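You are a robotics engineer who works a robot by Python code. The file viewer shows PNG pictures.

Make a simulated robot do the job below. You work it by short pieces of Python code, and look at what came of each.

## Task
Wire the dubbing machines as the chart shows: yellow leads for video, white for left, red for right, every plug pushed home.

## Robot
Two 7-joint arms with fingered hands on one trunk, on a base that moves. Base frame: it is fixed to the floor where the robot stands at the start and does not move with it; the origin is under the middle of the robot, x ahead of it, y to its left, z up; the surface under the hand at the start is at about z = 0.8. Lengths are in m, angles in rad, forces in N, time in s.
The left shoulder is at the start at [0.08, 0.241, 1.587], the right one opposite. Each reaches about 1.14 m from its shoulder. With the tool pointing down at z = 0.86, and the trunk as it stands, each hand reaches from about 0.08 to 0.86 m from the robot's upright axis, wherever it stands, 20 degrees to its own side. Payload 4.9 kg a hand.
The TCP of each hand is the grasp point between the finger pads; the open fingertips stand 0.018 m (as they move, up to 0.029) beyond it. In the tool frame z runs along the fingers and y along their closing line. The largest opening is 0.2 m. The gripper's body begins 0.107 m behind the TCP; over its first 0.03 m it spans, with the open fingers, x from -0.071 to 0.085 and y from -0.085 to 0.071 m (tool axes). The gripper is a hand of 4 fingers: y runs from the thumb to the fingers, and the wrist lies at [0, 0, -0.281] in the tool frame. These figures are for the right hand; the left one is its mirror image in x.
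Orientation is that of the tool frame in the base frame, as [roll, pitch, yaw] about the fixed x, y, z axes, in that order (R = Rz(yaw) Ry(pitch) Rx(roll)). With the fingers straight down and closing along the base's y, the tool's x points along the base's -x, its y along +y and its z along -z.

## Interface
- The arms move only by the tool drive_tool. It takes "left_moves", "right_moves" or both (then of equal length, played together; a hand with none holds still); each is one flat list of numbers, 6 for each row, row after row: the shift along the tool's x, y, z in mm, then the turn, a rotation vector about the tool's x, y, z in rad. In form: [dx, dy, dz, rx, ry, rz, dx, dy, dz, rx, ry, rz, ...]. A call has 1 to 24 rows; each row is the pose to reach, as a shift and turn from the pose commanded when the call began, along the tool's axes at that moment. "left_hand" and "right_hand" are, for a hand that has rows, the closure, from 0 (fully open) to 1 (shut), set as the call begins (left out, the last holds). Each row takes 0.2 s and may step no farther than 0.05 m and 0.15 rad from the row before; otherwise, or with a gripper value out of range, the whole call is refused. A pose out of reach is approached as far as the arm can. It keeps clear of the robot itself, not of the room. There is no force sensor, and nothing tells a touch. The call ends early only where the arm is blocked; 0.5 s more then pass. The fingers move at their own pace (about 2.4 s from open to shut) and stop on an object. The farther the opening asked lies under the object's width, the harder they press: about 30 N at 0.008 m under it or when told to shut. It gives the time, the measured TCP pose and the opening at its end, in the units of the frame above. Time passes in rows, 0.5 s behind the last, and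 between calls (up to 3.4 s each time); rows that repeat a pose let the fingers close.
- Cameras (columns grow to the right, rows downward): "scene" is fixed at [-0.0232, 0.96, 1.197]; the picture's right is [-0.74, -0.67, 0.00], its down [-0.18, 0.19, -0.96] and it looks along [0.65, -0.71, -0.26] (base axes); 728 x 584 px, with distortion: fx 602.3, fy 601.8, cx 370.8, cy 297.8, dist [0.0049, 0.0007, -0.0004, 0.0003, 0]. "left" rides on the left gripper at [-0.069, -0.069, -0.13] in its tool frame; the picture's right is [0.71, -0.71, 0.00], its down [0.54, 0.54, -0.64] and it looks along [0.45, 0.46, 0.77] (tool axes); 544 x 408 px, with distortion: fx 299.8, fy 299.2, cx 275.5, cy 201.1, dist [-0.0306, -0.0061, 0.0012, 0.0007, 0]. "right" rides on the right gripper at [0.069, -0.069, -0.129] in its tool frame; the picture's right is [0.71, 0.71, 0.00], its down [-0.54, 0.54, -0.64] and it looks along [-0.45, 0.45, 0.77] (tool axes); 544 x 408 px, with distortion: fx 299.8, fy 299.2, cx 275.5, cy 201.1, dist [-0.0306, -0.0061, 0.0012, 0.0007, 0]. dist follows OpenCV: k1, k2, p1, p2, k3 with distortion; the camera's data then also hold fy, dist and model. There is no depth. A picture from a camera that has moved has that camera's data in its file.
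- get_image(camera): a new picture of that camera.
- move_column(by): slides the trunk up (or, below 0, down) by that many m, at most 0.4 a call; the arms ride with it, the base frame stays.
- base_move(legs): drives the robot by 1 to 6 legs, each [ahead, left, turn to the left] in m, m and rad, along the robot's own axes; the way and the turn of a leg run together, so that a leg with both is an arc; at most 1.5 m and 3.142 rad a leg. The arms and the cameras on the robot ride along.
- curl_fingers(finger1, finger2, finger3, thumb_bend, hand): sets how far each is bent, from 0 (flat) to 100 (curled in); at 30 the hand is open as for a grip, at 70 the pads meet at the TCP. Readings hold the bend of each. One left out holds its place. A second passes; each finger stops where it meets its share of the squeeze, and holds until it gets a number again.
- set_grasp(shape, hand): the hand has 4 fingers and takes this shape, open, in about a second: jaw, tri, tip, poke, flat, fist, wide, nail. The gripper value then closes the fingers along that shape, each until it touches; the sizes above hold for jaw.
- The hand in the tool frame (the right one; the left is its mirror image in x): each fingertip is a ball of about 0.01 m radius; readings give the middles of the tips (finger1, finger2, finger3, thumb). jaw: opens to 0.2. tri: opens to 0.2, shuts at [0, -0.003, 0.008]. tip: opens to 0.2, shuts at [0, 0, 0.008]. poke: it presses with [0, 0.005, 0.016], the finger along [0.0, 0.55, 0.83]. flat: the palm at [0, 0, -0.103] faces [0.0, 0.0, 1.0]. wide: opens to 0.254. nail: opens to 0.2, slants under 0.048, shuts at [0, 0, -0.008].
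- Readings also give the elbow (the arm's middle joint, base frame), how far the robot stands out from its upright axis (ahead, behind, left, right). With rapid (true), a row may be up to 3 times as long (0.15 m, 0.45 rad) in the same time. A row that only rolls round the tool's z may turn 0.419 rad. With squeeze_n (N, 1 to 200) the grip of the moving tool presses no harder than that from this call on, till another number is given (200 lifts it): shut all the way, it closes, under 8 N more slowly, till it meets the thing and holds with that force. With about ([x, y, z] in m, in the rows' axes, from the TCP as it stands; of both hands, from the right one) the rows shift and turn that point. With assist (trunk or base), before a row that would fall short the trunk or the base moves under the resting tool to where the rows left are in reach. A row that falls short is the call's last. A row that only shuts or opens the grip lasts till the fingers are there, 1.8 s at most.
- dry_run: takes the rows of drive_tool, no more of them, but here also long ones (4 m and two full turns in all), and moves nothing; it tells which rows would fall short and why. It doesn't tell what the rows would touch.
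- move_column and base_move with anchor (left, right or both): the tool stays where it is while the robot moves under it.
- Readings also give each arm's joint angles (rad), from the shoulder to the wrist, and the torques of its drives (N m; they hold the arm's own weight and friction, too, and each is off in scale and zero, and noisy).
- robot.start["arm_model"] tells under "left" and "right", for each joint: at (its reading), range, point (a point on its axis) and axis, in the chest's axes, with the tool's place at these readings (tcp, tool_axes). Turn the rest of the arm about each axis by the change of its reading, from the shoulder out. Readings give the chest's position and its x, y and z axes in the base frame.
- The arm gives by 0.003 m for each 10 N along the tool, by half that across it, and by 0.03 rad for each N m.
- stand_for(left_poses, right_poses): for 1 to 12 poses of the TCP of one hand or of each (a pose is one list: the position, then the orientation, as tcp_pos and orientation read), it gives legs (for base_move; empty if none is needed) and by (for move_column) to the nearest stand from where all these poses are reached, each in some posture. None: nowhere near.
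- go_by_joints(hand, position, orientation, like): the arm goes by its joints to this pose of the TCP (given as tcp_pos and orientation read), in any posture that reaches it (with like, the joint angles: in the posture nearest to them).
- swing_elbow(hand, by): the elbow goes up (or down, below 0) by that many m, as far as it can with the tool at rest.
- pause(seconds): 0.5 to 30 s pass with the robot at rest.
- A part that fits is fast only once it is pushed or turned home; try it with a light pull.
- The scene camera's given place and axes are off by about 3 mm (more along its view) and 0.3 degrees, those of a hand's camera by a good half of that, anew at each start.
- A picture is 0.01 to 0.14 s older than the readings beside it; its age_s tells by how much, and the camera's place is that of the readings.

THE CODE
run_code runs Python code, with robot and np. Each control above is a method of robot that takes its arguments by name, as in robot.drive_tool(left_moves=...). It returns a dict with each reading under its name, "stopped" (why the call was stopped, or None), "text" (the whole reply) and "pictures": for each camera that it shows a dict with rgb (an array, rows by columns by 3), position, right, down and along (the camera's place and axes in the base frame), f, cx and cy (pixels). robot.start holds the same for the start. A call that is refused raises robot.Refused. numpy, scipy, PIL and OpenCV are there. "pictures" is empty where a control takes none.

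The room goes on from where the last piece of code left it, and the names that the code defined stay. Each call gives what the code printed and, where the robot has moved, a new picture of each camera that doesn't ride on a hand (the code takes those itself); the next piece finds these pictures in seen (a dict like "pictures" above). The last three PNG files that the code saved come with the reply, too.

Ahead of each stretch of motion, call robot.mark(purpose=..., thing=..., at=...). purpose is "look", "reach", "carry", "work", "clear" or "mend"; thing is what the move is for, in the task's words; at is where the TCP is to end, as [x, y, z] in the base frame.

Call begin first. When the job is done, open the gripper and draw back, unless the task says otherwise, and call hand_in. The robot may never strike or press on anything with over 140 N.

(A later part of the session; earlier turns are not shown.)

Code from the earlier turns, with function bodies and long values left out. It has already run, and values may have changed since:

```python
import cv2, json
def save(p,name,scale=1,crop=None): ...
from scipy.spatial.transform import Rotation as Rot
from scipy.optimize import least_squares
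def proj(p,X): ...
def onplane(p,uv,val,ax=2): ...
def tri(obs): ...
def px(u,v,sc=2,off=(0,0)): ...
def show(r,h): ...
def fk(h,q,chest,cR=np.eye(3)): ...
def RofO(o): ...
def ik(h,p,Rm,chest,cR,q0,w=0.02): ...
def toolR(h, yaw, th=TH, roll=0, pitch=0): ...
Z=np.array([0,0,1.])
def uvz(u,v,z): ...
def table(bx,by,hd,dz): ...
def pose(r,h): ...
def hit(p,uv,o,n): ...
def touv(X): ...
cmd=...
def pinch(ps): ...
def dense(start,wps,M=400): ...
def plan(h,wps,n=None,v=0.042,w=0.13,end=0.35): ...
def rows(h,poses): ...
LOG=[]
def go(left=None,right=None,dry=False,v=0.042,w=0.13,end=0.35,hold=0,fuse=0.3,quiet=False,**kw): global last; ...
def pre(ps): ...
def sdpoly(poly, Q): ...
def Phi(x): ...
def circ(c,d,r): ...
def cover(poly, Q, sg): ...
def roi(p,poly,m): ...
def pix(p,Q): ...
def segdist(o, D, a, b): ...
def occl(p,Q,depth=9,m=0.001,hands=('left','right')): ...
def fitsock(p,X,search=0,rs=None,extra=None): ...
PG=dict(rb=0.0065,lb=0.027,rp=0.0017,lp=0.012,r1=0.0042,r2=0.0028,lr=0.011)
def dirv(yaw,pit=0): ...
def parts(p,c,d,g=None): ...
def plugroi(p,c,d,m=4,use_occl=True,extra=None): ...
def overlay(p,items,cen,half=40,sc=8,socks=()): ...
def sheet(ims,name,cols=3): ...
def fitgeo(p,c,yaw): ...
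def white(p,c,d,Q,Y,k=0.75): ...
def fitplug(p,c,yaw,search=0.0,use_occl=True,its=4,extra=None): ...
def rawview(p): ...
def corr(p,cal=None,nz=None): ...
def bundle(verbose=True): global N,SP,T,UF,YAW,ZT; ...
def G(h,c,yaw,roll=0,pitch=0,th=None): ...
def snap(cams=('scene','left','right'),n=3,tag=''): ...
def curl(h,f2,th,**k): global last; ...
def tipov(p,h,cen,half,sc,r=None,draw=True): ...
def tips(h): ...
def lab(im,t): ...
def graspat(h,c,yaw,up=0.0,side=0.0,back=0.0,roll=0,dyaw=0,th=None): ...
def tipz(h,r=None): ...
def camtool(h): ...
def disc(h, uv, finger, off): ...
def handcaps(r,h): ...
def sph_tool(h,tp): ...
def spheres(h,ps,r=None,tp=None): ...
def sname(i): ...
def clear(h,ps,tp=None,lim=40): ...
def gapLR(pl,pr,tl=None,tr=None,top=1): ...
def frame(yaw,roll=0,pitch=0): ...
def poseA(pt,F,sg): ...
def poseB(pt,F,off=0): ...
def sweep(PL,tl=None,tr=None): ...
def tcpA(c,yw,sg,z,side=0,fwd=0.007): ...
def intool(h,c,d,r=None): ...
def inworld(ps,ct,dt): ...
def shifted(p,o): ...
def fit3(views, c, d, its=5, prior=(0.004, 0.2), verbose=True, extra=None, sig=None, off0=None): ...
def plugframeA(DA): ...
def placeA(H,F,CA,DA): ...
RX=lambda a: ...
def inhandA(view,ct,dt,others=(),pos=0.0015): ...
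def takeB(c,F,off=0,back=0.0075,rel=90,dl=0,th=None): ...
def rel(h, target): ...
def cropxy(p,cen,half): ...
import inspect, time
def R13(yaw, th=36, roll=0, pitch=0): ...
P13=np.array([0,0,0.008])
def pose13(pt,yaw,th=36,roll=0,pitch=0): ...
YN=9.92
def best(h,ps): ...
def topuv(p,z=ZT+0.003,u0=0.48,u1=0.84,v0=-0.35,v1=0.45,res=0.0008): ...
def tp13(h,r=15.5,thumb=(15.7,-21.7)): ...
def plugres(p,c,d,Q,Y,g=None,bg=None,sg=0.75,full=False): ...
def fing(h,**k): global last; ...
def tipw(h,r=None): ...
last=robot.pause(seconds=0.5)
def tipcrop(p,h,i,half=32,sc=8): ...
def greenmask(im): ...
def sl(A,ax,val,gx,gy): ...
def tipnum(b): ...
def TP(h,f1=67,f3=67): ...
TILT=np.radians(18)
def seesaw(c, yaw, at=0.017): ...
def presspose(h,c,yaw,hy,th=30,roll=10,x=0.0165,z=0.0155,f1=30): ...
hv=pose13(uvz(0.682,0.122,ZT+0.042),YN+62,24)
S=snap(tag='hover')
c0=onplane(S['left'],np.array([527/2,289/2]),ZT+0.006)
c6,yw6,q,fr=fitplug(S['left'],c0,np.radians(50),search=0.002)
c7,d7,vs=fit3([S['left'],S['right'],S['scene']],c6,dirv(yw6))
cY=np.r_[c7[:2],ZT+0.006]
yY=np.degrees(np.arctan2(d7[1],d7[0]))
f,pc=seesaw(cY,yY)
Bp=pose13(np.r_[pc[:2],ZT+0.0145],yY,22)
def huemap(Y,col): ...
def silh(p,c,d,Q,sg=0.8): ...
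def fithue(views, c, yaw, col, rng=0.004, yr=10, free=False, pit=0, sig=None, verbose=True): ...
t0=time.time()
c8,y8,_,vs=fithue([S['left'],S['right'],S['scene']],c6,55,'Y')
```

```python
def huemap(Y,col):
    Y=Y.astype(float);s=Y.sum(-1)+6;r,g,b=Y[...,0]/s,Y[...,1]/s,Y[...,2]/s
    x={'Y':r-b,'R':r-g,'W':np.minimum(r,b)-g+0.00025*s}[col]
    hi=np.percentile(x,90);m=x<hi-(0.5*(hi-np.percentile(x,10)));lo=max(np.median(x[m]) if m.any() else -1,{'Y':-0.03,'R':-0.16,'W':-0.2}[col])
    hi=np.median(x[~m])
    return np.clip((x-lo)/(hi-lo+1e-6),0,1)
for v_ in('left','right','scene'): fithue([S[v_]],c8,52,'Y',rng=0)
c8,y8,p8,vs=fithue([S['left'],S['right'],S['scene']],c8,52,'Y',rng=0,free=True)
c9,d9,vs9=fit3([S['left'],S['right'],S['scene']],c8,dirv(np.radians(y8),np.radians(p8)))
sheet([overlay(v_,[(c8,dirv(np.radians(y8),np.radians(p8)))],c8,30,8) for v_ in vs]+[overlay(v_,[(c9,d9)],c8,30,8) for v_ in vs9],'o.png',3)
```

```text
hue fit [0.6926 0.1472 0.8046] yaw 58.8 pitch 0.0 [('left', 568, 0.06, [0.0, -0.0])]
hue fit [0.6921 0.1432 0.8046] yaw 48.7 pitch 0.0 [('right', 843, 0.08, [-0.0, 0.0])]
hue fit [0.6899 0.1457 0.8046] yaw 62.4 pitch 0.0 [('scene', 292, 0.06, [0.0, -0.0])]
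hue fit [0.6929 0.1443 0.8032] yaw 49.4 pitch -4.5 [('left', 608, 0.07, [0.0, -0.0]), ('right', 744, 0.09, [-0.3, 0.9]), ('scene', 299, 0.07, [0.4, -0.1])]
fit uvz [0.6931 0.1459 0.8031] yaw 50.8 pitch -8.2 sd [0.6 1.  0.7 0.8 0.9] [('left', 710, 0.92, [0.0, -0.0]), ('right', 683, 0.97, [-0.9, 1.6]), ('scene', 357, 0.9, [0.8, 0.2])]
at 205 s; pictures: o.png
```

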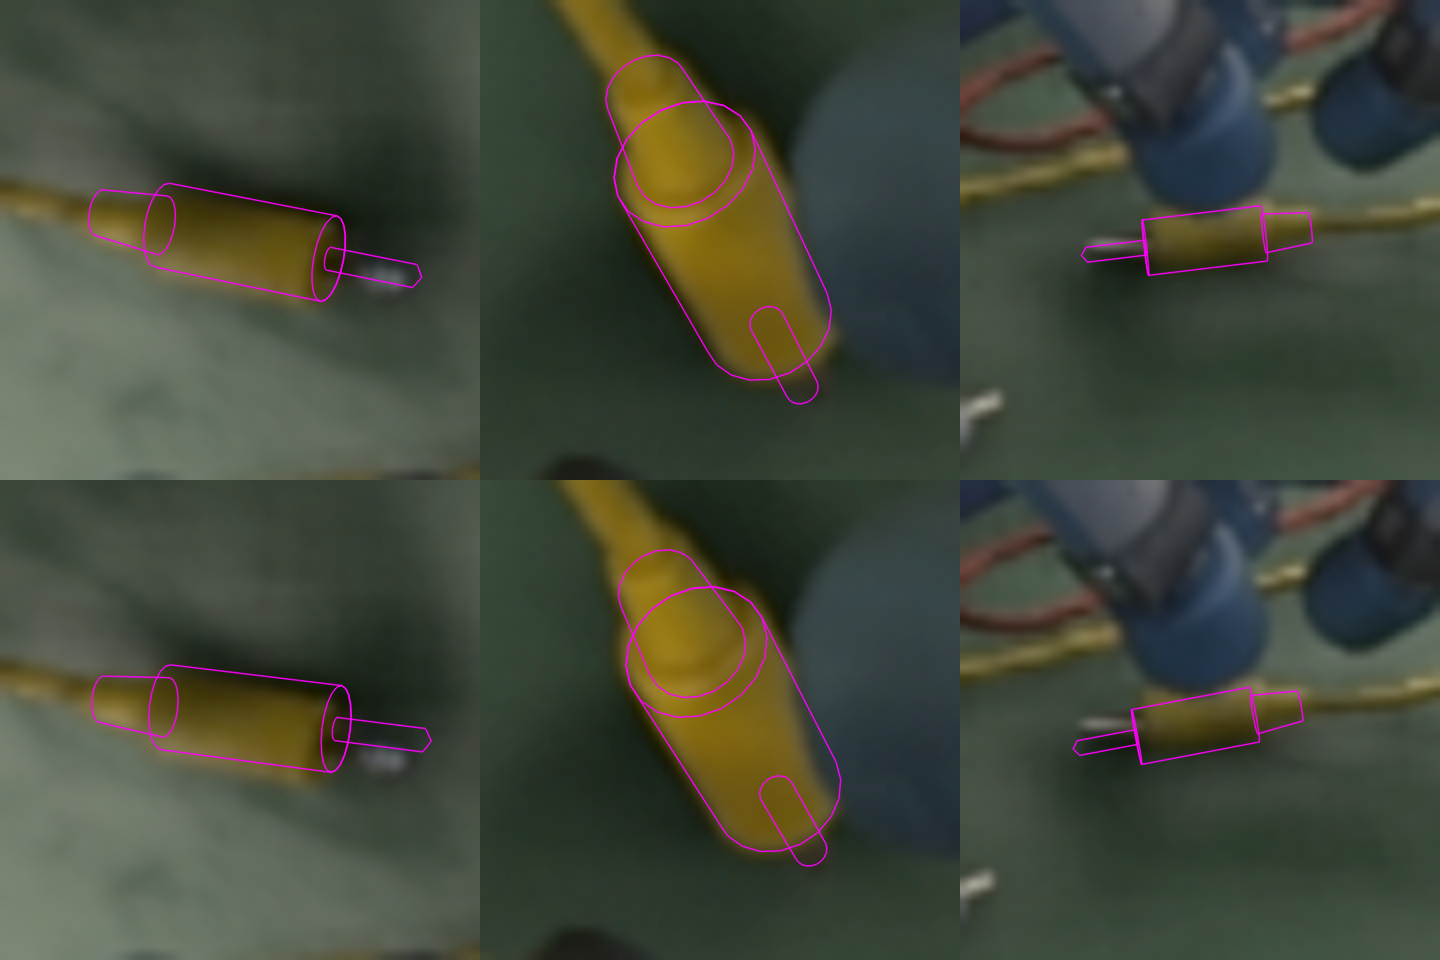

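```python
cY=uvz(0.6923,0.1445,ZT+0.006);yY=50.0
f,pc=seesaw(cY,yY,0.0175);Bp=pose13(np.r_[pc[:2],ZT+0.0145],yY,25)
for hy,th,roll,f1 in[(-30,34,5,35),(-30,40,4,35),(-30,40,4,28),(-35,42,4,35),(-25,42,4,35)]:
    Pp=presspose('left',cY,yY,hy,th,roll,f1=f1,x=0.017);X=Pp[0]+np.array(TP('left',f1,59))@Pp[1].T
    print(hy,th,best('left',Pp)[:60],clear('left',Pp,TP('left',f1,59)),gapLR(Pp,Bp,TP('left',f1,59),TP('right'),3),touv(X[2]))
Pp=presspose('left',cY,yY,-30,40,4,f1=35,x=0.017)
Pu=(Pp[0]+[0,0,0.012],Pp[1]);Pm=(Pp[0]+uvz(-0.01,0.025,0.045),R13(-45,39,3))
Bu=(Bp[0]+[0,0,0.014]-0.012*dirv(np.radians(yY)),Bp[1])
PL=go(left=[Pm,Pu],right=[Bu],dry=True);print(sweep(PL))
```

```text
-30 34 err 0.1 q [ 0.23  0.09  0.15  1.64  0.47 -1.38 -1.12] elbow  {'player': (3.2, 'f3.9'), 'table': (4.5, 'f1.14')} [(2.9, 'f1.10', 'th.14'), (9.1, 'f1.11', 'f1.14'), (13.5, 'f1.6', 'f2.4')] [0.8016 0.267  0.8259]
-30 40 err 0.1 q [ 0.25  0.08  0.18  1.61  0.6  -1.34 -1.2 ] elbow  {'player': (4.1, 'f3.9'), 'table': (4.5, 'f1.14')} [(4.8, 'f1.10', 'th.14'), (7.8, 'f1.9', 'f1.13'), (14.3, 'f1.14', 'f3.14')] [0.8017 0.2671 0.8235]
-30 40 err 0.1 q [ 0.27  0.11  0.18  1.57  0.6  -1.35 -1.22] elbow  {'player': (-6.3, 'f3.9'), 'table': (4.5, 'f1.14')} [(11.3, 'f1.11', 'th.14'), (12.0, 'f1.13', 'f1.14'), (14.3, 'f1.14', 'f3.14')] [0.8121 0.2784 0.8237]
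-35 42 err 0.1 q [ 0.27  0.11  0.18  1.55  0.66 -1.38 -1.31] elbow  {'player': (-6.1, 'f3.9'), 'table': (4.5, 'f1.14')} [(6.8, 'f1.9', 'th.14'), (8.5, 'f1.10', 'f1.13'), (14.3, 'f1.14', 'f3.14')] [0.8104 0.2592 0.8235]
-25 42 err 0.1 q [ 0.23  0.03  0.2   1.65  0.61 -1.27 -1.14] elbow  {'player': (15.1, 'f3.13'), 'table': (4.5, 'f1.14')} [(3.9, 'f1.10', 'th.14'), (6.2, 'f1.10', 'f1.13'), (14.0, 'f1.13', 'f3.14')] [0.7923 0.2742 0.8235]
10 rows; every row is in reach
left fingertips at the last pose, as now bent (base frame): [[0.677, 0.284, 0.826], [0.672, 0.396, 0.867], [0.744, 0.399, 0.835], [0.723, 0.367, 0.856]]
right fingertips at the last pose, as now bent (base frame): [[0.628, 0.269, 0.827], [0.616, 0.213, 0.878], [0.669, 0.234, 0.827], [0.651, 0.254, 0.859]]
((15.4, 'f1.10', 'th.14', 9), {('right', 'table'): (15.8, 'f1.14', 9), ('left', 'player'): (2.7, 'f3.9', 7), ('left', 'table'): (16.5, 'f1.14', 9)})
at 205 s; pictures: scene
```

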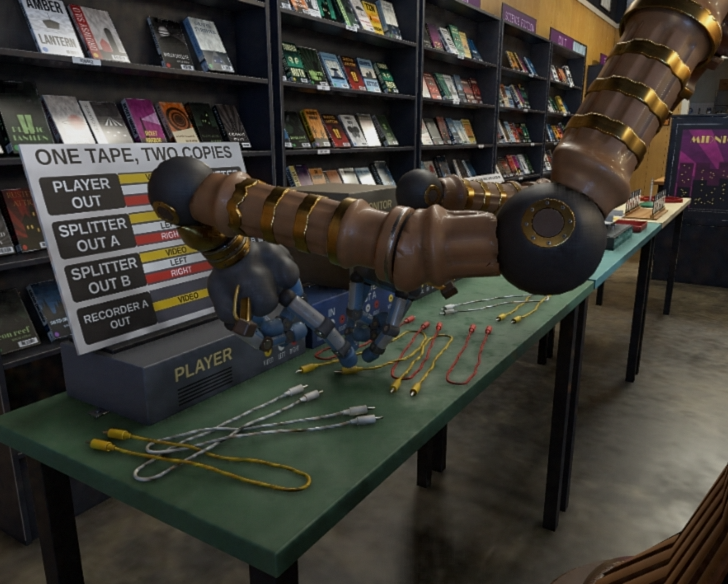

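```python
Pp=presspose('left',cY,yY,-25,40,4.5,f1=31,x=0.017,z=0.0155)
Pu=(Pp[0]+[0,0,0.013],Pp[1]);Pm=(Pp[0]+uvz(-0.022,0.03,0.045),R13(-42,39,3))
robot.mark(purpose='reach',thing='pin of the yellow plug',at=list(map(float,Pp[0])))
fing('left',finger1=31,finger3=66)
PL={'left':plan('left',[Pm,Pu],10),'right':plan('right',[Bu],10)};print(sweep(PL,TP('left',31,66)))
go(left=[Pm,Pu],right=[Bu])
S0=snap(tag='prepress')
def f1w(h):
    p,Rm=pose(last,h);return p+Rm@np.array(last[h+'_fingertips'][0])
print('tip',touv(f1w('left')),'want',touv(f+0.017*dirv(np.radians(yY))))
sheet([overlay(S0[k],[],cY,hf,sc) for k,hf,sc in(('left',90,3),('right',67,4),('scene',45,6))],'o.png',3);save(S0['left'],'l.png',2)
```

```text
left t 206.1 [31.0, 100.0, 66.0, 82.0] [[-106.8, 0.3, 7.7], [0.1, -23.8, -57.1], [20.1, 0.4, 8.8], [0.4, 14.5, -11.1]]
((17.1, 'f1.9', 'th.14', 9), {('right', 'table'): (15.8, 'f1.14', 9), ('left', 'player'): (19.1, 'f3.9', 9), ('left', 'table'): (17.5, 'f1.14', 9)})
left t 209.2 pinch uvz [0.7777 0.25   0.838 ] err mm [ 1.  -1.5  0.7] rot mrad [0. 2. 1.] q [ 1.34  0.06 -0.96  1.7   0.6  -1.29 -1.05]
right t 209.2 pinch uvz [0.6826 0.1356 0.8285] err mm [ 0.3 -0.4 -0.3] rot mrad [ 0. -3.  4.] q [ 0.09  0.46 -1.22  1.53  0.23 -1.29  0.47]
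tip [0.7177 0.1624 0.828 ] want [0.7153 0.1638 0.7986]
at 209 s; pictures: scene, o.png, l.png
```

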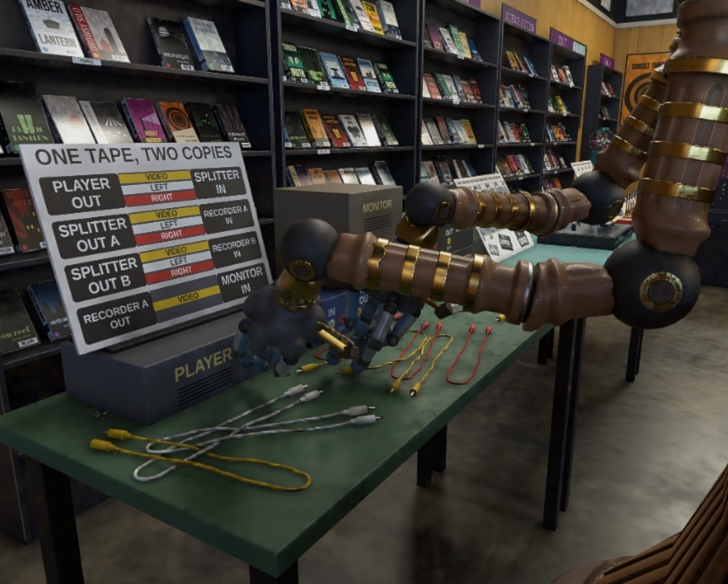

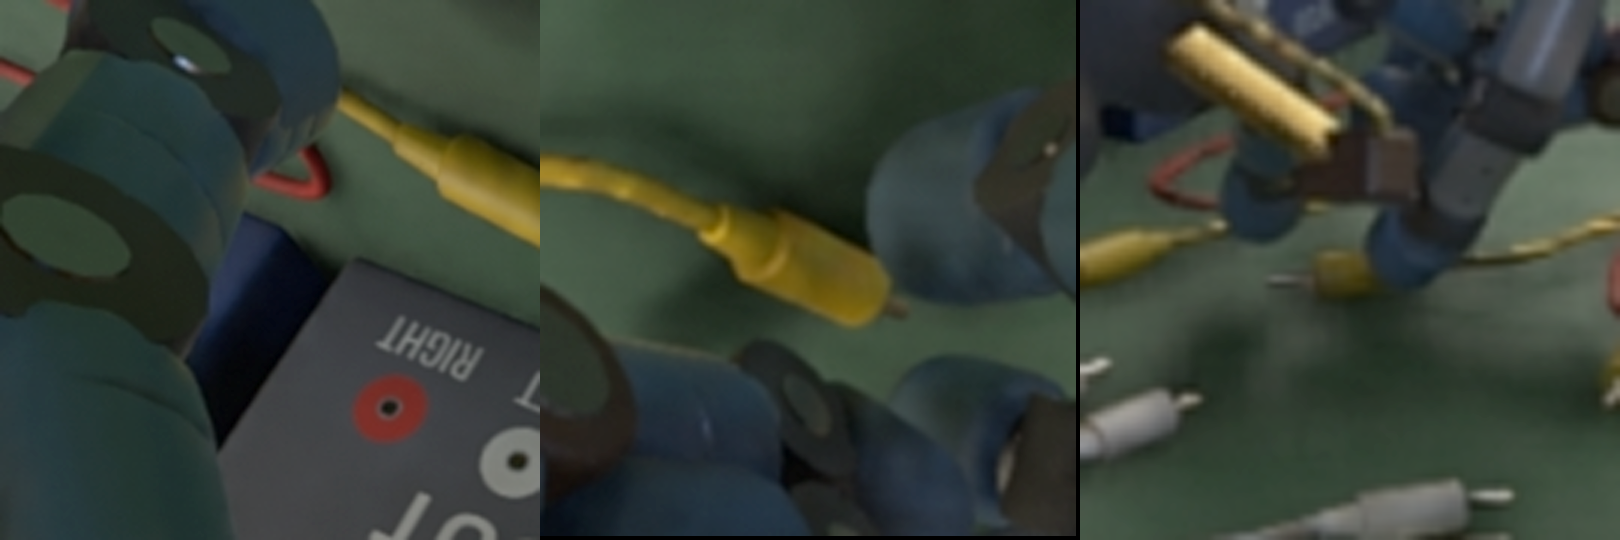

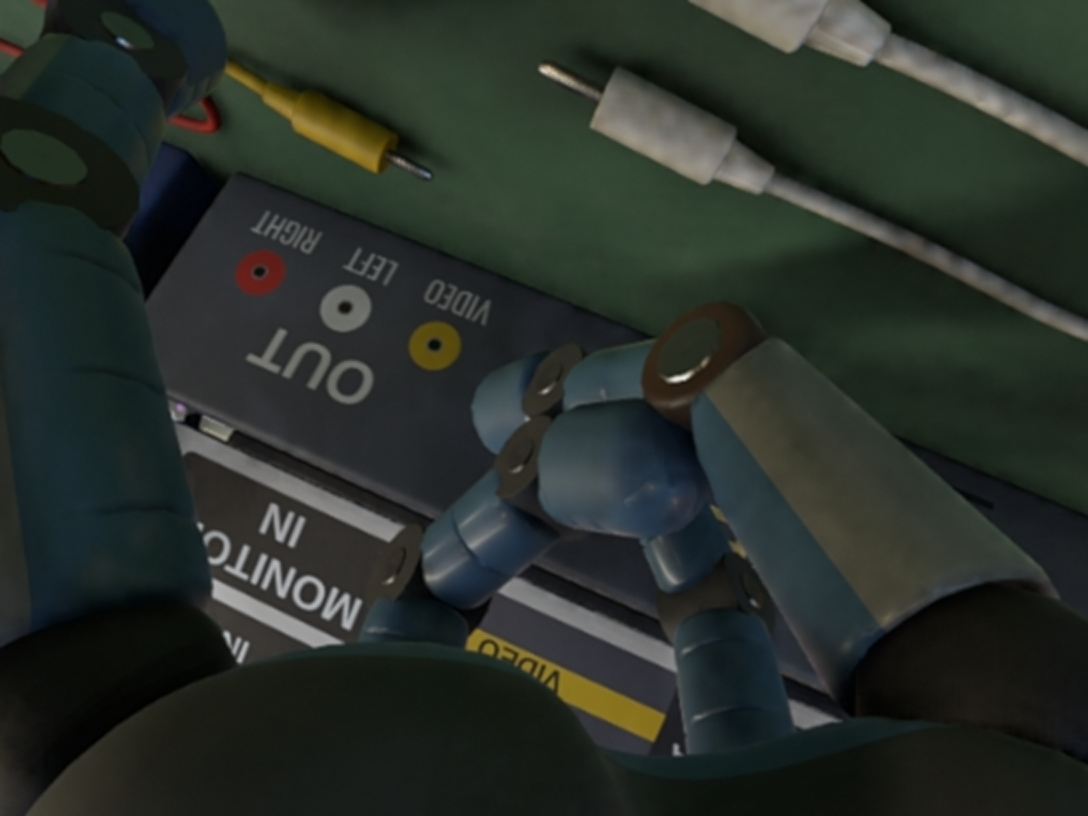

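```python
c6,yw6,q,fr=fitplug(S0['right'],cY,np.radians(yY));print(touv(c6),np.degrees(yw6),q,fr)
Pd=(Pp[0]+uvz(-0.0012,0.0006,0),Pp[1])
robot.mark(purpose='work',thing='pin of the yellow plug, pressed down to tip the barrel up',at=list(map(float,Pd[0])))
go(left=[Pd],v=0.012,fuse=0);print('tip',touv(f1w('left')))
S=snap(tag='pressed')
dT=dirv(np.radians(yY),-TILT);cT=seesaw(cY,yY,0.013)[1]
sheet([overlay(S[k],it,cY,hf,sc) for it in([],[(cT,dT)]) for k,hf,sc in(('right',60,5),('scene',37,8))],'o.png',2)
```

```text
[0.6924 0.1449 0.8046] 52.03620473261138 0.95070012941084 0.8211440984793628
left t 210.1 pinch uvz [0.7762 0.252  0.825 ] err mm [ 0.7 -0.1  0.7] rot mrad [0. 2. 1.] q [ 1.33  0.06 -0.96  1.67  0.61 -1.27 -1.08]
tip [0.7163 0.1644 0.815 ]
at 210 s; pictures: scene, o.png
```

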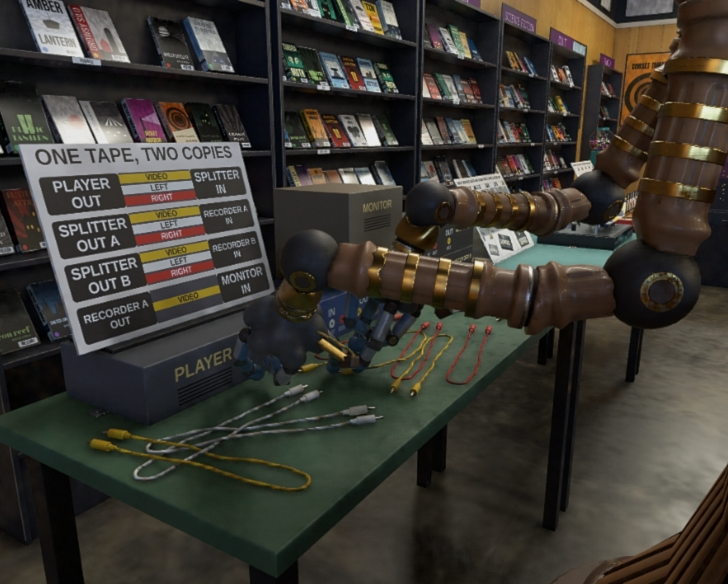

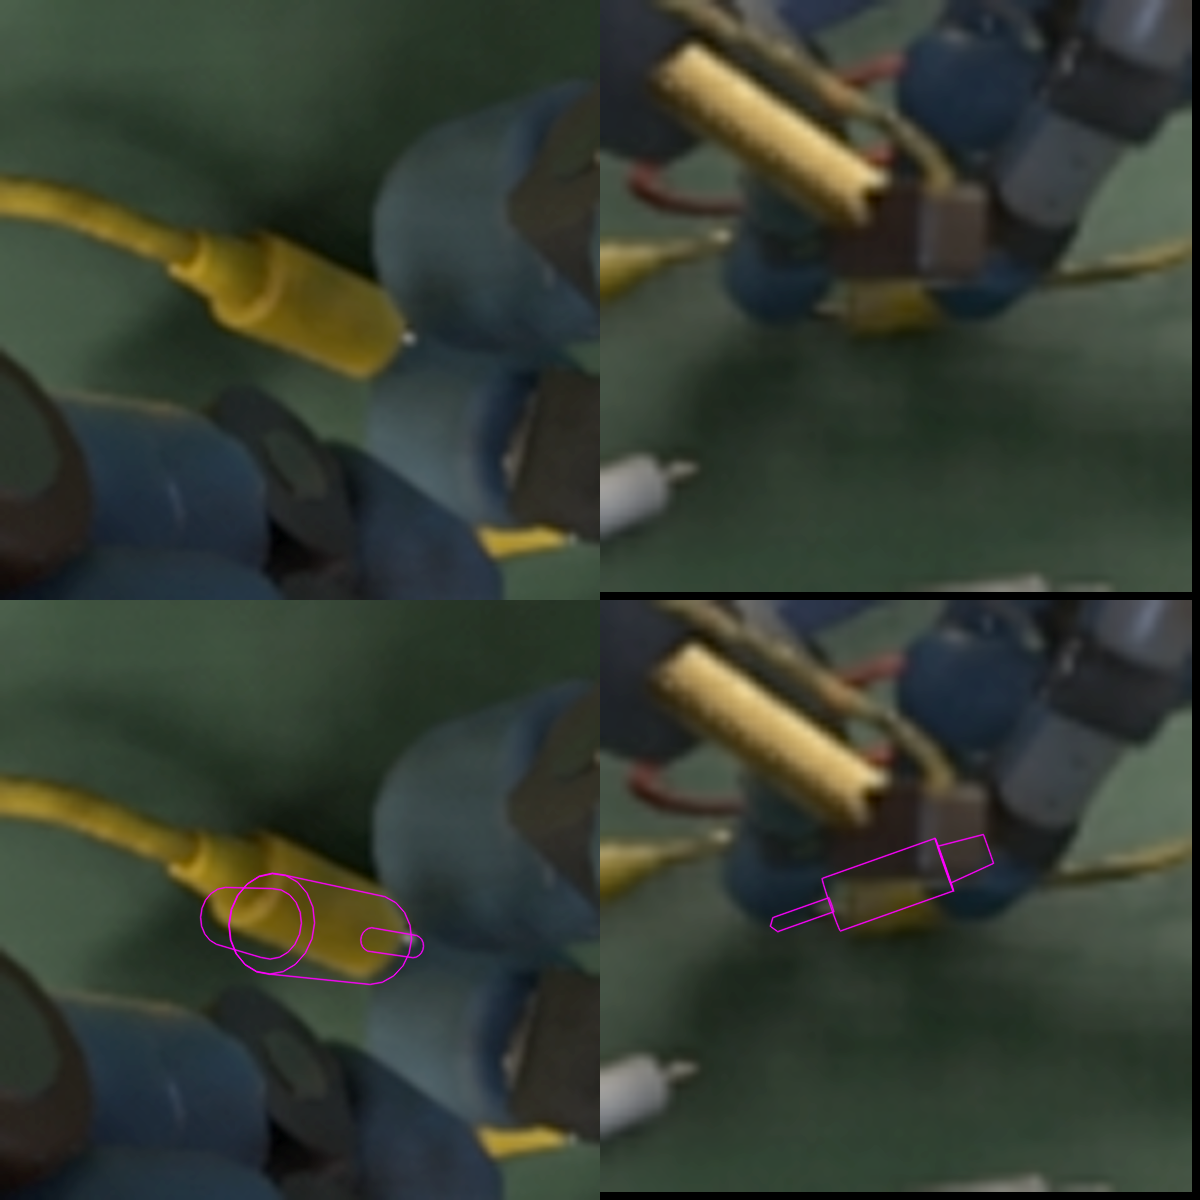

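```python
c7,yw7,q,fr=fitplug(S['right'],c6,yw6);print(touv(c7),np.degrees(yw7),q,fr)
S=snap(n=8,tag='pressed')
def tipcirc(im,p,X,cen,half,sc,r=0.011):
    c=np.round(proj(p,cen)).astype(int);H,W=p['rgb'].shape[:2]
    x0=int(np.clip(c[0]-half,0,W-2*half));y0=int(np.clip(c[1]-half,0,H-2*half));d=X-p['position'];d/=np.linalg.norm(d)
    q=(proj(p,circ(X,d,r))-[x0,y0]+.5)*sc-.5;cv2.polylines(im,[np.round(q*16).astype(np.int32)],True,(0,255,255),1,cv2.LINE_AA,4);return im
cen=cY+0.015*dirv(yw6)
ims=[]
for SS in(S0,S):
    r=SS['right']['read'];pp,Rm=pose(r,'left');X=pp+Rm@np.array(r['left_fingertips'][0])
    for k,hf,sc in(('right',50,6),('scene',25,12)): ims.append(tipcirc(overlay(SS[k],[(c6,dirv(yw6))],cen,hf,sc),SS[k],X,cen,hf,sc))
sheet(ims,'o.png',2)
print(S0['right']['read']['left_joint torques'],last['left_joint torques'],last['left_fingertips'])
```

```text
[0.6926 0.145  0.8046] 52.845372389820405 0.9344935486426531 0.7760869565217391
[0.15, 11.37, -0.45, 12.2, 1.24, 0.79, 0.08] [-0.29, 10.59, -0.5, 12.33, 1.15, 0.78, 0.13] [[-0.1066, 0.0009, 0.0087], [0.0001, -0.0238, -0.0571], [0.0201, 0.0004, 0.0088], [0.0004, 0.0145, -0.0111]]
at 210 s; pictures: o.png
```

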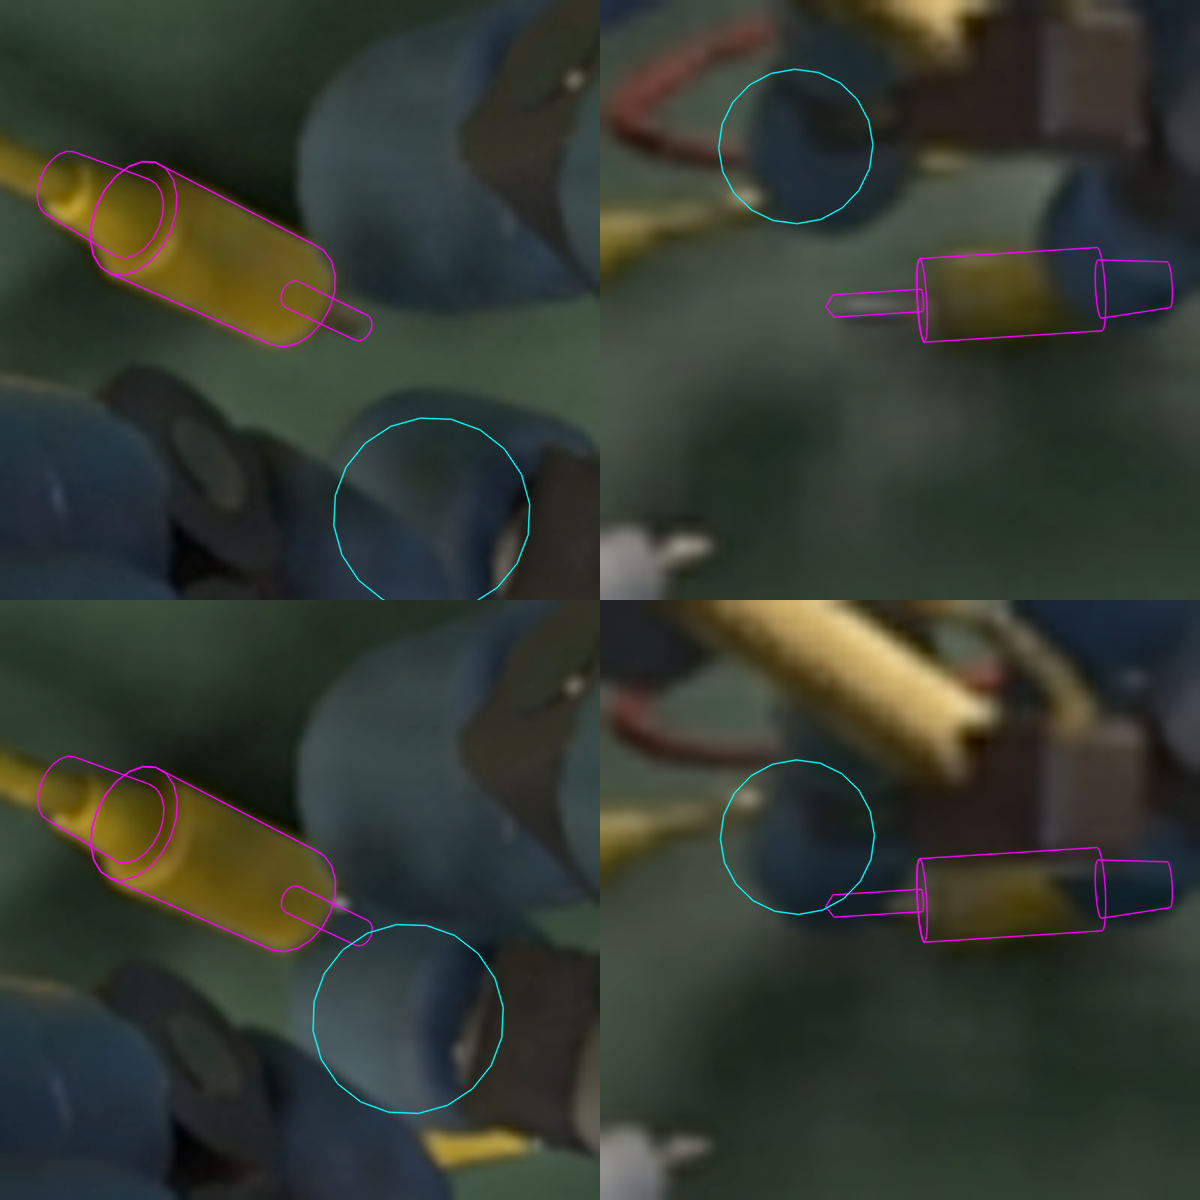

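```python
dY=dirv(np.radians(51))
Pd2=(Pd[0]-0.002*dY+[0,0,-0.0035],Pp[1])
go(left=[(Pd[0]-0.002*dY+[0,0,0.0008],Pp[1]),Pd2],v=0.006,fuse=0);print('tip',touv(f1w('left')),last['left_joint torques'],last['left_fingertips'][0])
S=snap(n=5,tag='pressed')
ims=[]
for it in([(c6,dirv(yw6))],[(cT,dT)]):
    for k,hf,sc in(('right',50,6),('scene',25,12)): ims.append(overlay(S[k],it,cen,hf,sc))
sheet(ims,'o.png',2)
```

```text
left t 211.1 pinch uvz [0.7733 0.2495 0.8217] err mm [-0.7 -1.2  0.9] rot mrad [-1.  2.  1.] q [ 1.34  0.05 -0.95  1.67  0.6  -1.27 -1.08]
tip [0.7129 0.1618 0.8127] [-0.65, 10.76, -0.94, 10.95, 1.19, 0.93, 0.11] [-0.1069, 0.0013, 0.0078]
at 211 s; pictures: scene, o.png
```

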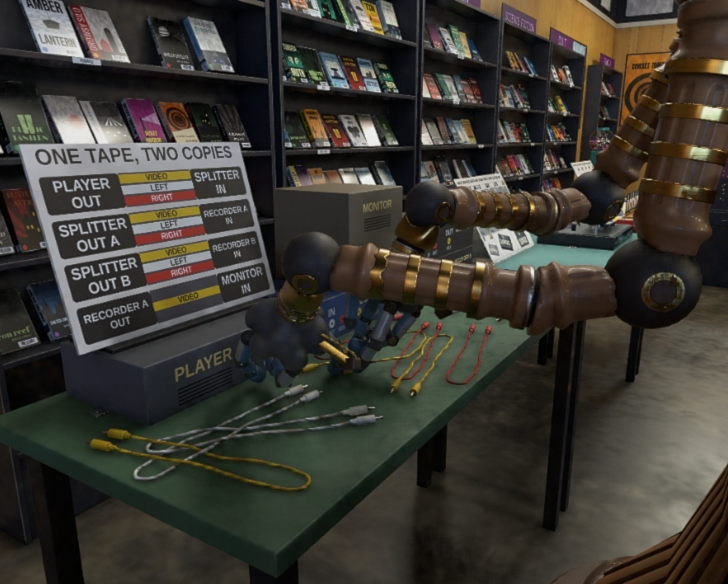

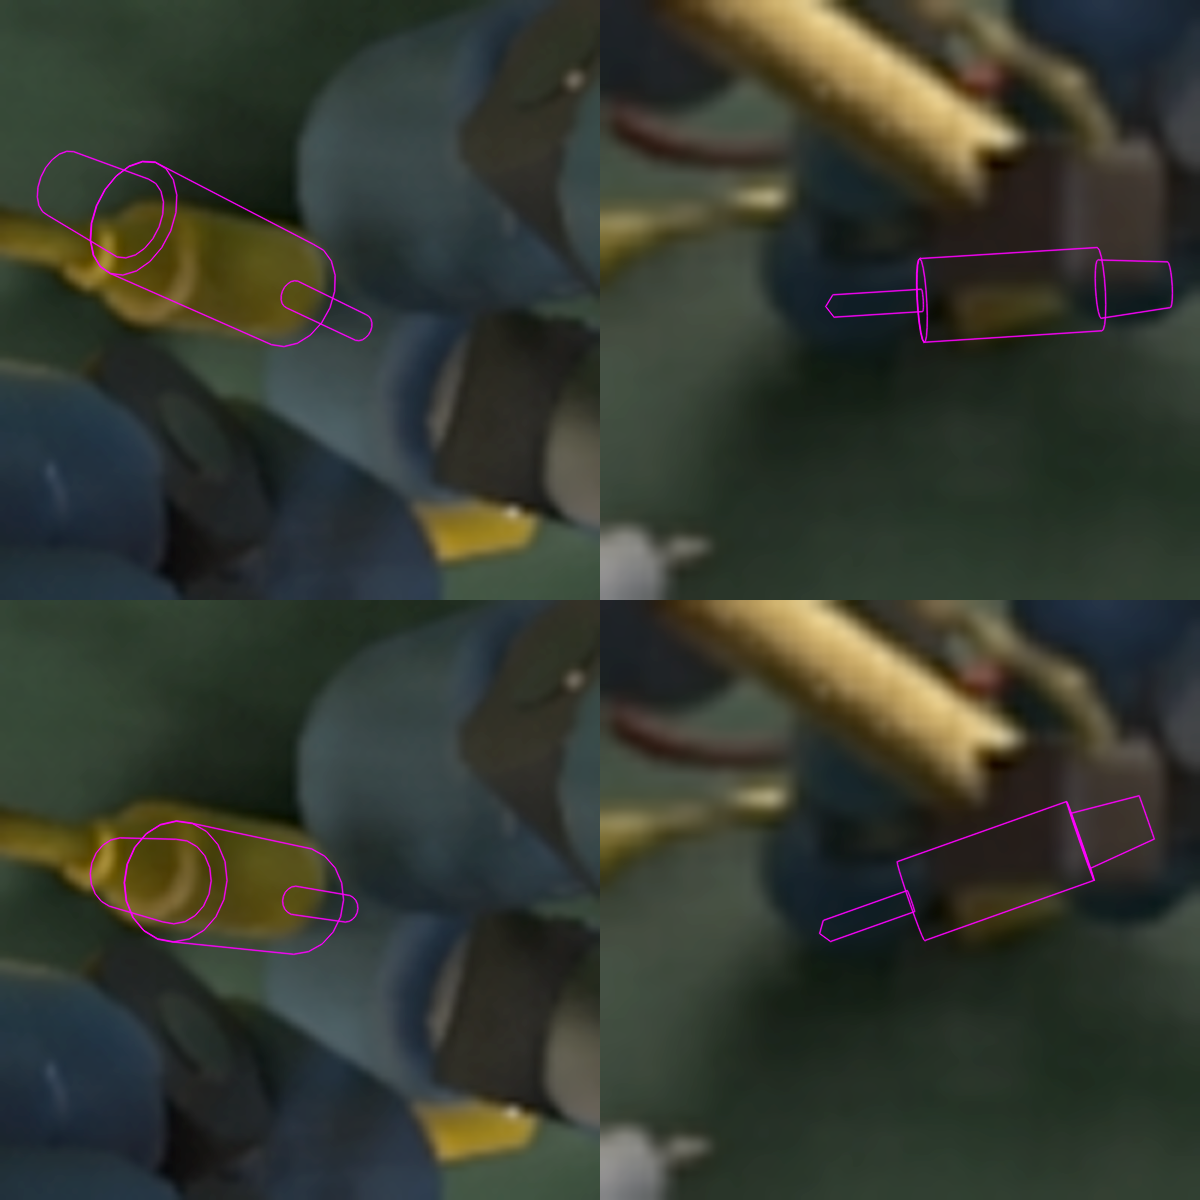

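```python
def tilted(f,yaw,t):
    d=dirv(yaw);return f+d*(0.006*np.sin(t)-0.013*np.cos(t))+Z*(0.006*np.cos(t)+0.013*np.sin(t)),dirv(yaw,-t)
def fittilt(p,f,yaw,t,col,syaw=2.0,st=8.0,verbose=True):
    x=np.array([0,0,0,0.]);d=dirv(yaw);a=np.cross(Z,d)
    def un(e): return f+(e[0]*d+e[1]*a)*1e-3,yaw+np.radians(e[2]),t+np.radians(e[3])
    for it in range(4):
        c_,d_=tilted(*un(x));Q=plugroi(p,c_,d_,8 if it==0 else 4);Y=pix(p,Q);Hm=huemap(Y,col);Yw=Y@white(p,c_,d_,Q,Y,0.7);w=min(1,12/np.sqrt(len(Q)))
        def r(e):
            e=e-10;c_,d_=tilted(*un(e));pri=[e[2]/syaw,e[3]/st,e[0]/6,e[1]/4]
            if it<2: return np.r_[(silh(p,c_,d_,Q)-Hm)*w*2,pri]
            r_=plugres(p,c_,d_,Q,Yw).ravel()/6;return np.r_[np.sign(r_)*np.sqrt(2*(np.sqrt(1+r_*r_)-1))*w*0.6,pri]
        x=least_squares(r,x+10,diff_step=0.004,max_nfev=20).x-10
        if verbose and it in(1,3): print('tilt fit: along %.1f left %.1f yaw %.1f tilt %.1f'%(x[0],x[1],np.degrees(un(x)[1]),np.degrees(un(x)[2])))
    return un(x)
f0=seesaw(c6,np.degrees(yw6))[0]
f1_,yw1,t1=fittilt(S['right'],f0-0.003*dY,yw6,np.radians(15),'Y')
cT,dT=tilted(f1_,yw1,t1)
sheet([overlay(S[k],[(cT,dT)],cen,hf,sc) for k,hf,sc in(('right',50,6),('scene',25,12))],'o.png',2)
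```

```text
tilt fit: along -2.9 left 0.8 yaw 52.3 tilt 18.5
tilt fit: along -0.4 left 0.5 yaw 52.5 tilt 15.9
at 211 s; pictures: o.png
```

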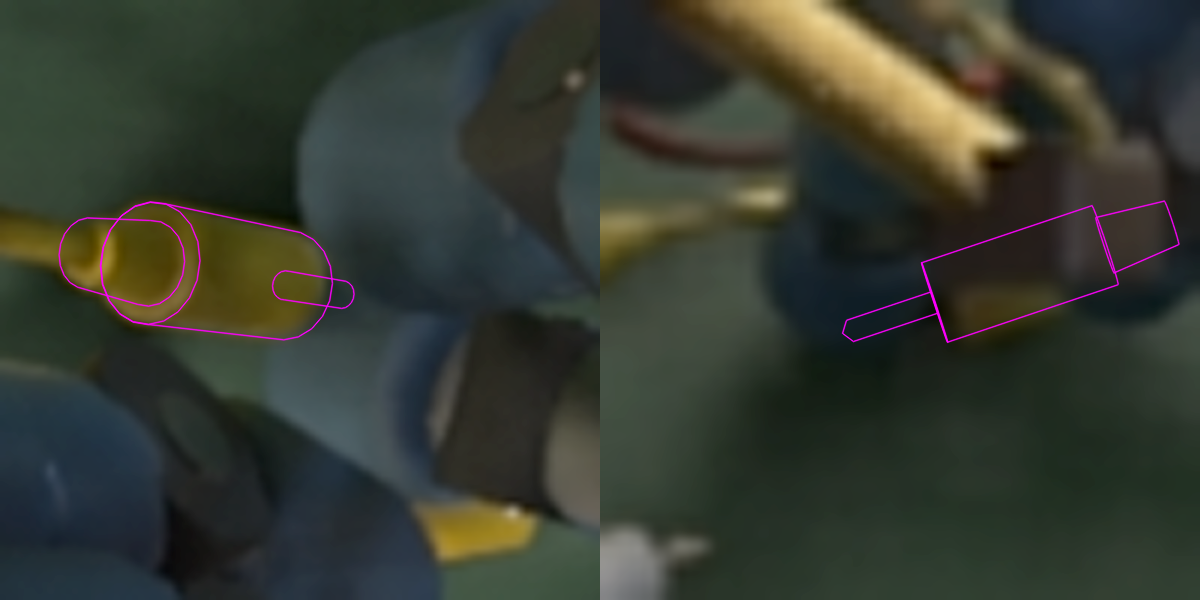

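```python
pc=cT-0.0045*dT;print(touv(pc))
Bp=rel('right',pose13(np.r_[pc[:2],ZT+0.0142],np.degrees(yw1),24));Bp=(np.r_[Bp[0][:2],pose13([0,0,ZT+0.0140],0,24)[0][2]],Bp[1])
print(gapLR(cmd['left'],Bp,None,TP('right'),3))
robot.mark(purpose='reach',thing='yellow plug',at=list(map(float,Bp[0])))
go(right=[Bp],v=0.02,fuse=0);tipw('right')
fing('right',finger1=70,finger3=70);tipw('right')
S=snap(tag='shut')
sheet([overlay(S[k],[(cT,dT)],cen,hf,sc) for k,hf,sc in(('right',50,6),('scene',25,12))],'o.png',2)
```

```text
[0.688  0.1414 0.8092]
[(9.3, 'f1.10', 'th.14'), (10.9, 'f1.11', 'f1.14'), (15.3, 'f1.14', 'f3.14')]
right t 212.1 pinch uvz [0.6876 0.1416 0.8158] err mm [-0.7 -0.6  1.6] rot mrad [-3.  2.  3.] q [ 0.06  0.49 -1.21  1.46  0.28 -1.26  0.44]
  tips tool [[27.5, 0.0, 9.9], [-27.3, 0.4, 8.2]] heights 13.8 15.5 apart 54.8
right t 213.4 [67.0, 100.0, 67.0, 83.0] [[13.2, 0.2, 11.1], [-0.3, -24.0, -58.3], [-13.3, -0.6, 10.6], [0.7, 16.2, -18.9]]
  tips tool [[13.2, 0.2, 11.1], [-13.3, -0.6, 10.6]] heights 14.1 14.2 apart 26.5
at 213 s; pictures: scene, o.png
```

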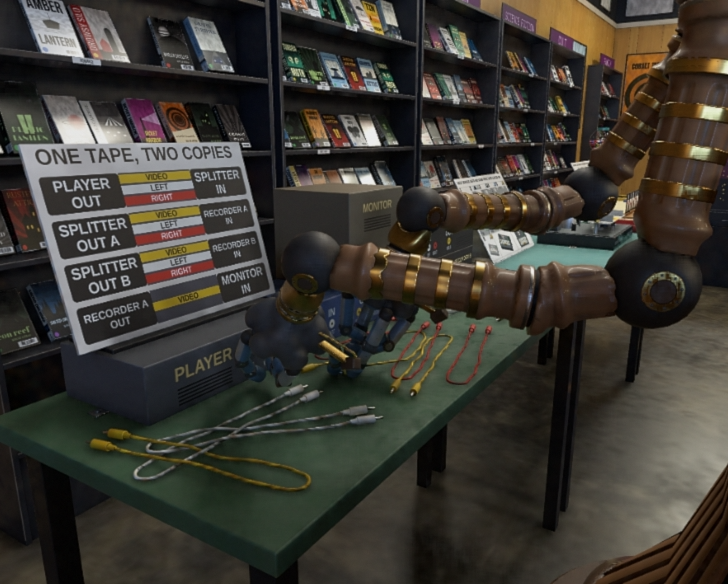

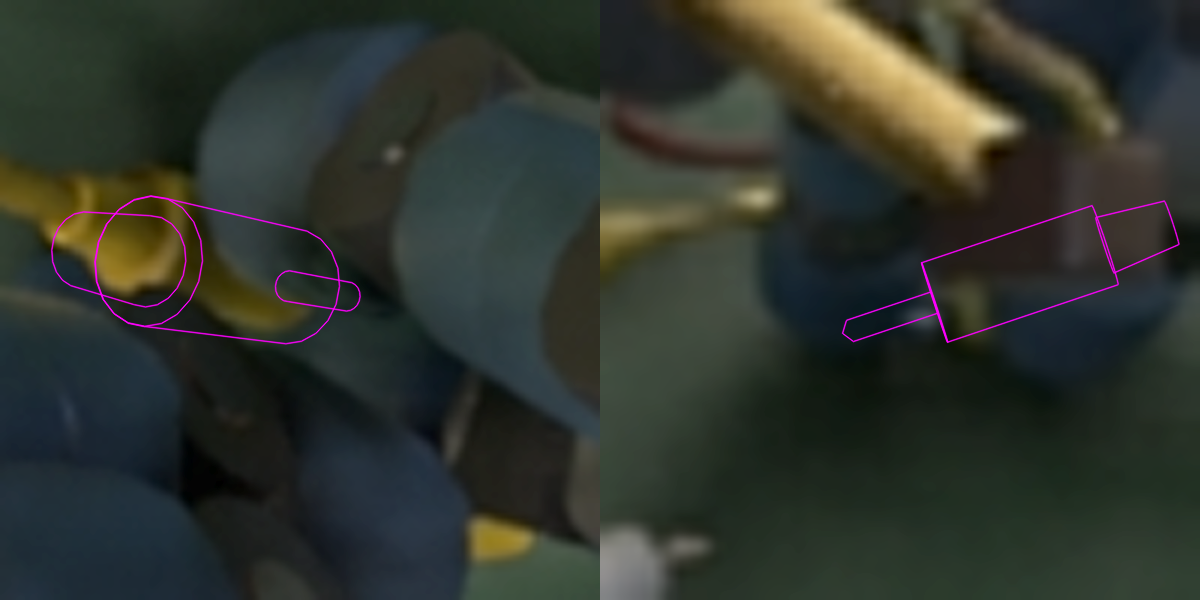

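```python
L1=(cmd['left'][0]+uvz(0.002,0.004,0.012),cmd['left'][1]);L2=(cmd['left'][0]+uvz(-0.02,0.05,0.05),cmd['left'][1])
R1=(cmd['right'][0]+[0,0,0.0005],cmd['right'][1]);R2=(cmd['right'][0]+[0,0,0.022],cmd['right'][1])
robot.mark(purpose='carry',thing='yellow plug',at=list(map(float,R2[0])))
def play(PL,fuse=0.3,quiet=False,**kw):
    global last
    n=len(next(iter(PL.values())));nc=int(np.ceil(n/24));sz=int(np.ceil(n/nc))
    for a in range(0,n,sz):
        r=robot.drive_tool(**{h+'_moves':rows(h,PL[h][a:a+sz]) for h in PL},**kw);last=r
        for h in PL: cmd[h]=PL[h][min(a+sz,n)-1]
        if r['stopped']:
            print('STOPPED',r['stopped'])
            for h in PL: cmd[h]=pose(r,h)
            return r
    for h in PL:
        p,Rm=pose(r,h);e=p-cmd[h][0];er=Rot.from_matrix(Rm@cmd[h][1].T).as_rotvec();LOG.append((h,r['clock'],e,er))
        if not quiet: print(h,'t %.1f'%r['clock'],'pinch uvz',touv(p+Rm@P13),'err mm',np.round(touv(e)*1000,1),'rot mrad',np.round(er*1000),'q',np.round(r[h+'_joint angles'],2))
        if fuse: cmd[h]=(cmd[h][0]+fuse*e,Rot.from_rotvec(fuse*er).as_matrix()@cmd[h][1])
    return r
PL={'left':plan('left',[L1,L2],6),'right':[cmd['right']]*2+plan('right',[R2],4)}
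print(sweep(PL))
play(PL);tipw('right')
S=snap(tag='lift')
c5=pose(last,'right')[0]
sheet([overlay(S[k],[],c5,hf,sc) for k,hf,sc in(('right',50,6),('scene',37,8))],'o.png',2);save(S['left'],'l.png',2)
```

```text
((12.4, 'f1.11', 'th.14', 0), {('left', 'player'): (19.7, 'f3.13', 0), ('left', 'table'): (11.4, 'f1.14', 0), ('right', 'table'): (0.2, 'f1.14', 0)})
left t 215.3 pinch uvz [0.7524 0.3001 0.868 ] err mm [-1.5 -0.9 -1.1] rot mrad [-0. -2. -1.] q [ 1.38  0.08 -0.89  1.76  0.65 -1.41 -1.1 ]
right t 215.3 pinch uvz [0.6878 0.1407 0.8353] err mm [ 0.  -1.   0.7] rot mrad [-2.  4.  3.] q [ 0.07  0.51 -1.22  1.51  0.3  -1.31  0.44]
  tips tool [[11.8, 1.3, 10.3], [-12.2, 2.1, 10.5]] heights 35.1 35.2 apart 24.0
at 215 s; pictures: scene, o.png, l.png
```

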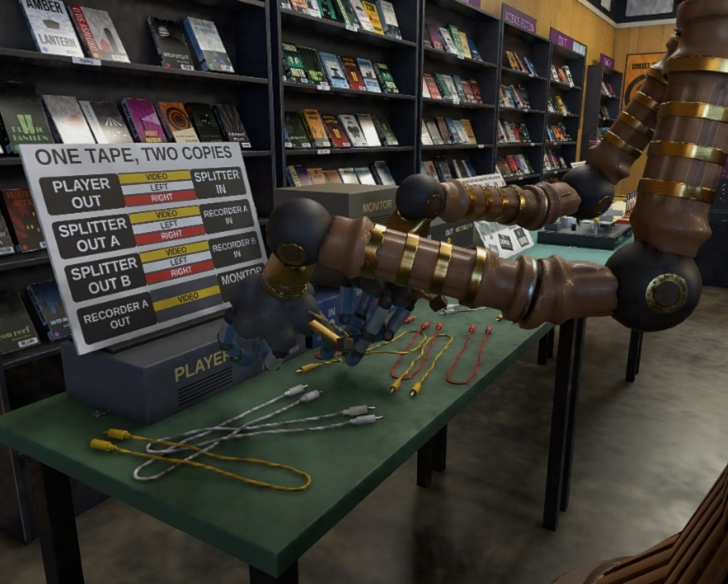

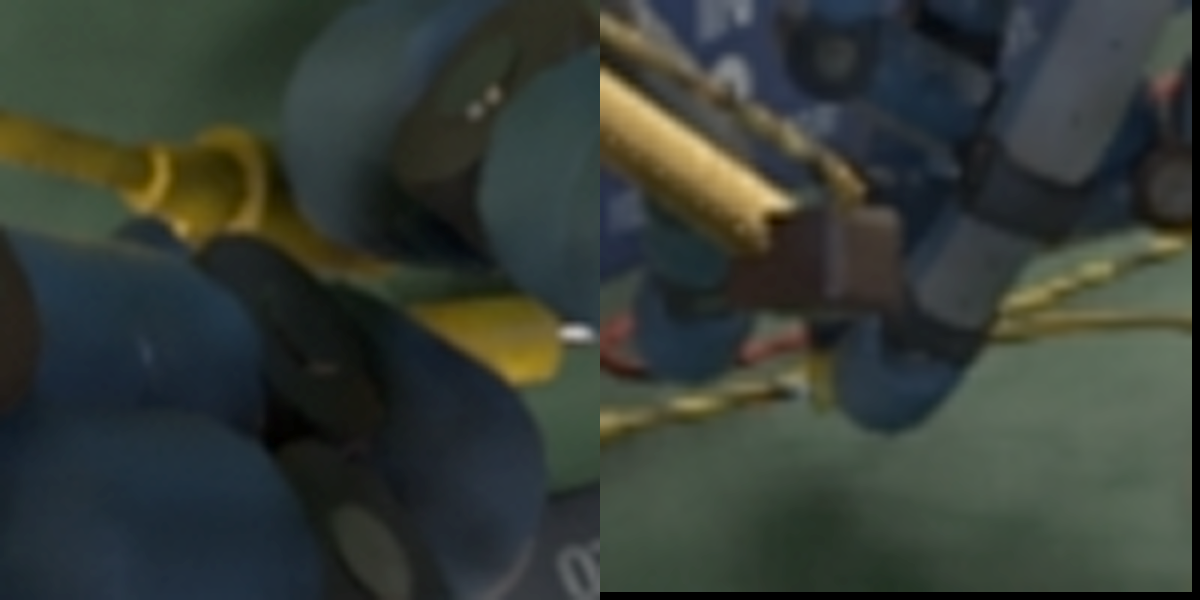

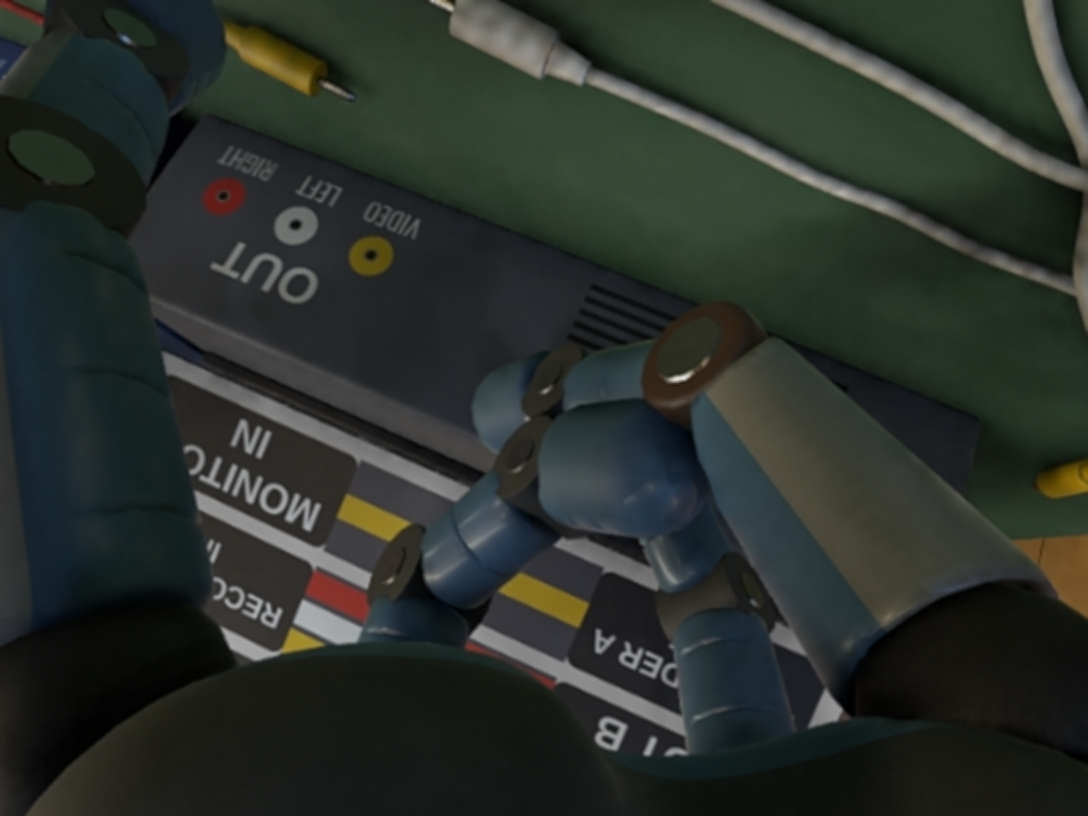

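```python
S=snap(n=8,tag='lift')
p=S['right'];ps=pose(last,'right')
def ctool(th,below,ahead,x=0,yw=0):
    t=np.radians(th);D_=np.array([np.sin(np.radians(yw)),np.cos(t),np.sin(t)]);D_/=np.linalg.norm(D_);U_=np.array([0,np.sin(t),-np.cos(t)])
    return P13-below*1e-3*U_+ahead*1e-3*D_+[x*1e-3,0,0],D_
def descr(ct,dt):
    th=np.degrees(np.arctan2(dt[2],dt[1]));t=np.radians(th);U_=np.array([0,np.sin(t),-np.cos(t)]);e=(ct-P13)*1e3
    print('in hand: theta %.1f yaw %.1f below %.1f ahead %.1f x %.1f'%(th,np.degrees(np.arcsin(dt[0])),-e@U_,e@dt,e[0]))
ims=[]
for a in[(40,4,4.5),(30,0,4.5),(35,-3,4.5)]:
    cw,dw=inworld(ps,*ctool(*a));ims.append(overlay(p,[(cw,dw)],ps[0],50,5))
for a in[(40,4,4.5),(30,0,4.5),(35,-3,4.5)]:
    cw,dw=inworld(ps,*ctool(*a));ims.append(overlay(S['scene'],[(cw,dw)],ps[0],25,10))
sheet(ims,'o.png',3)
```

```text
at 215 s; pictures: o.png
```

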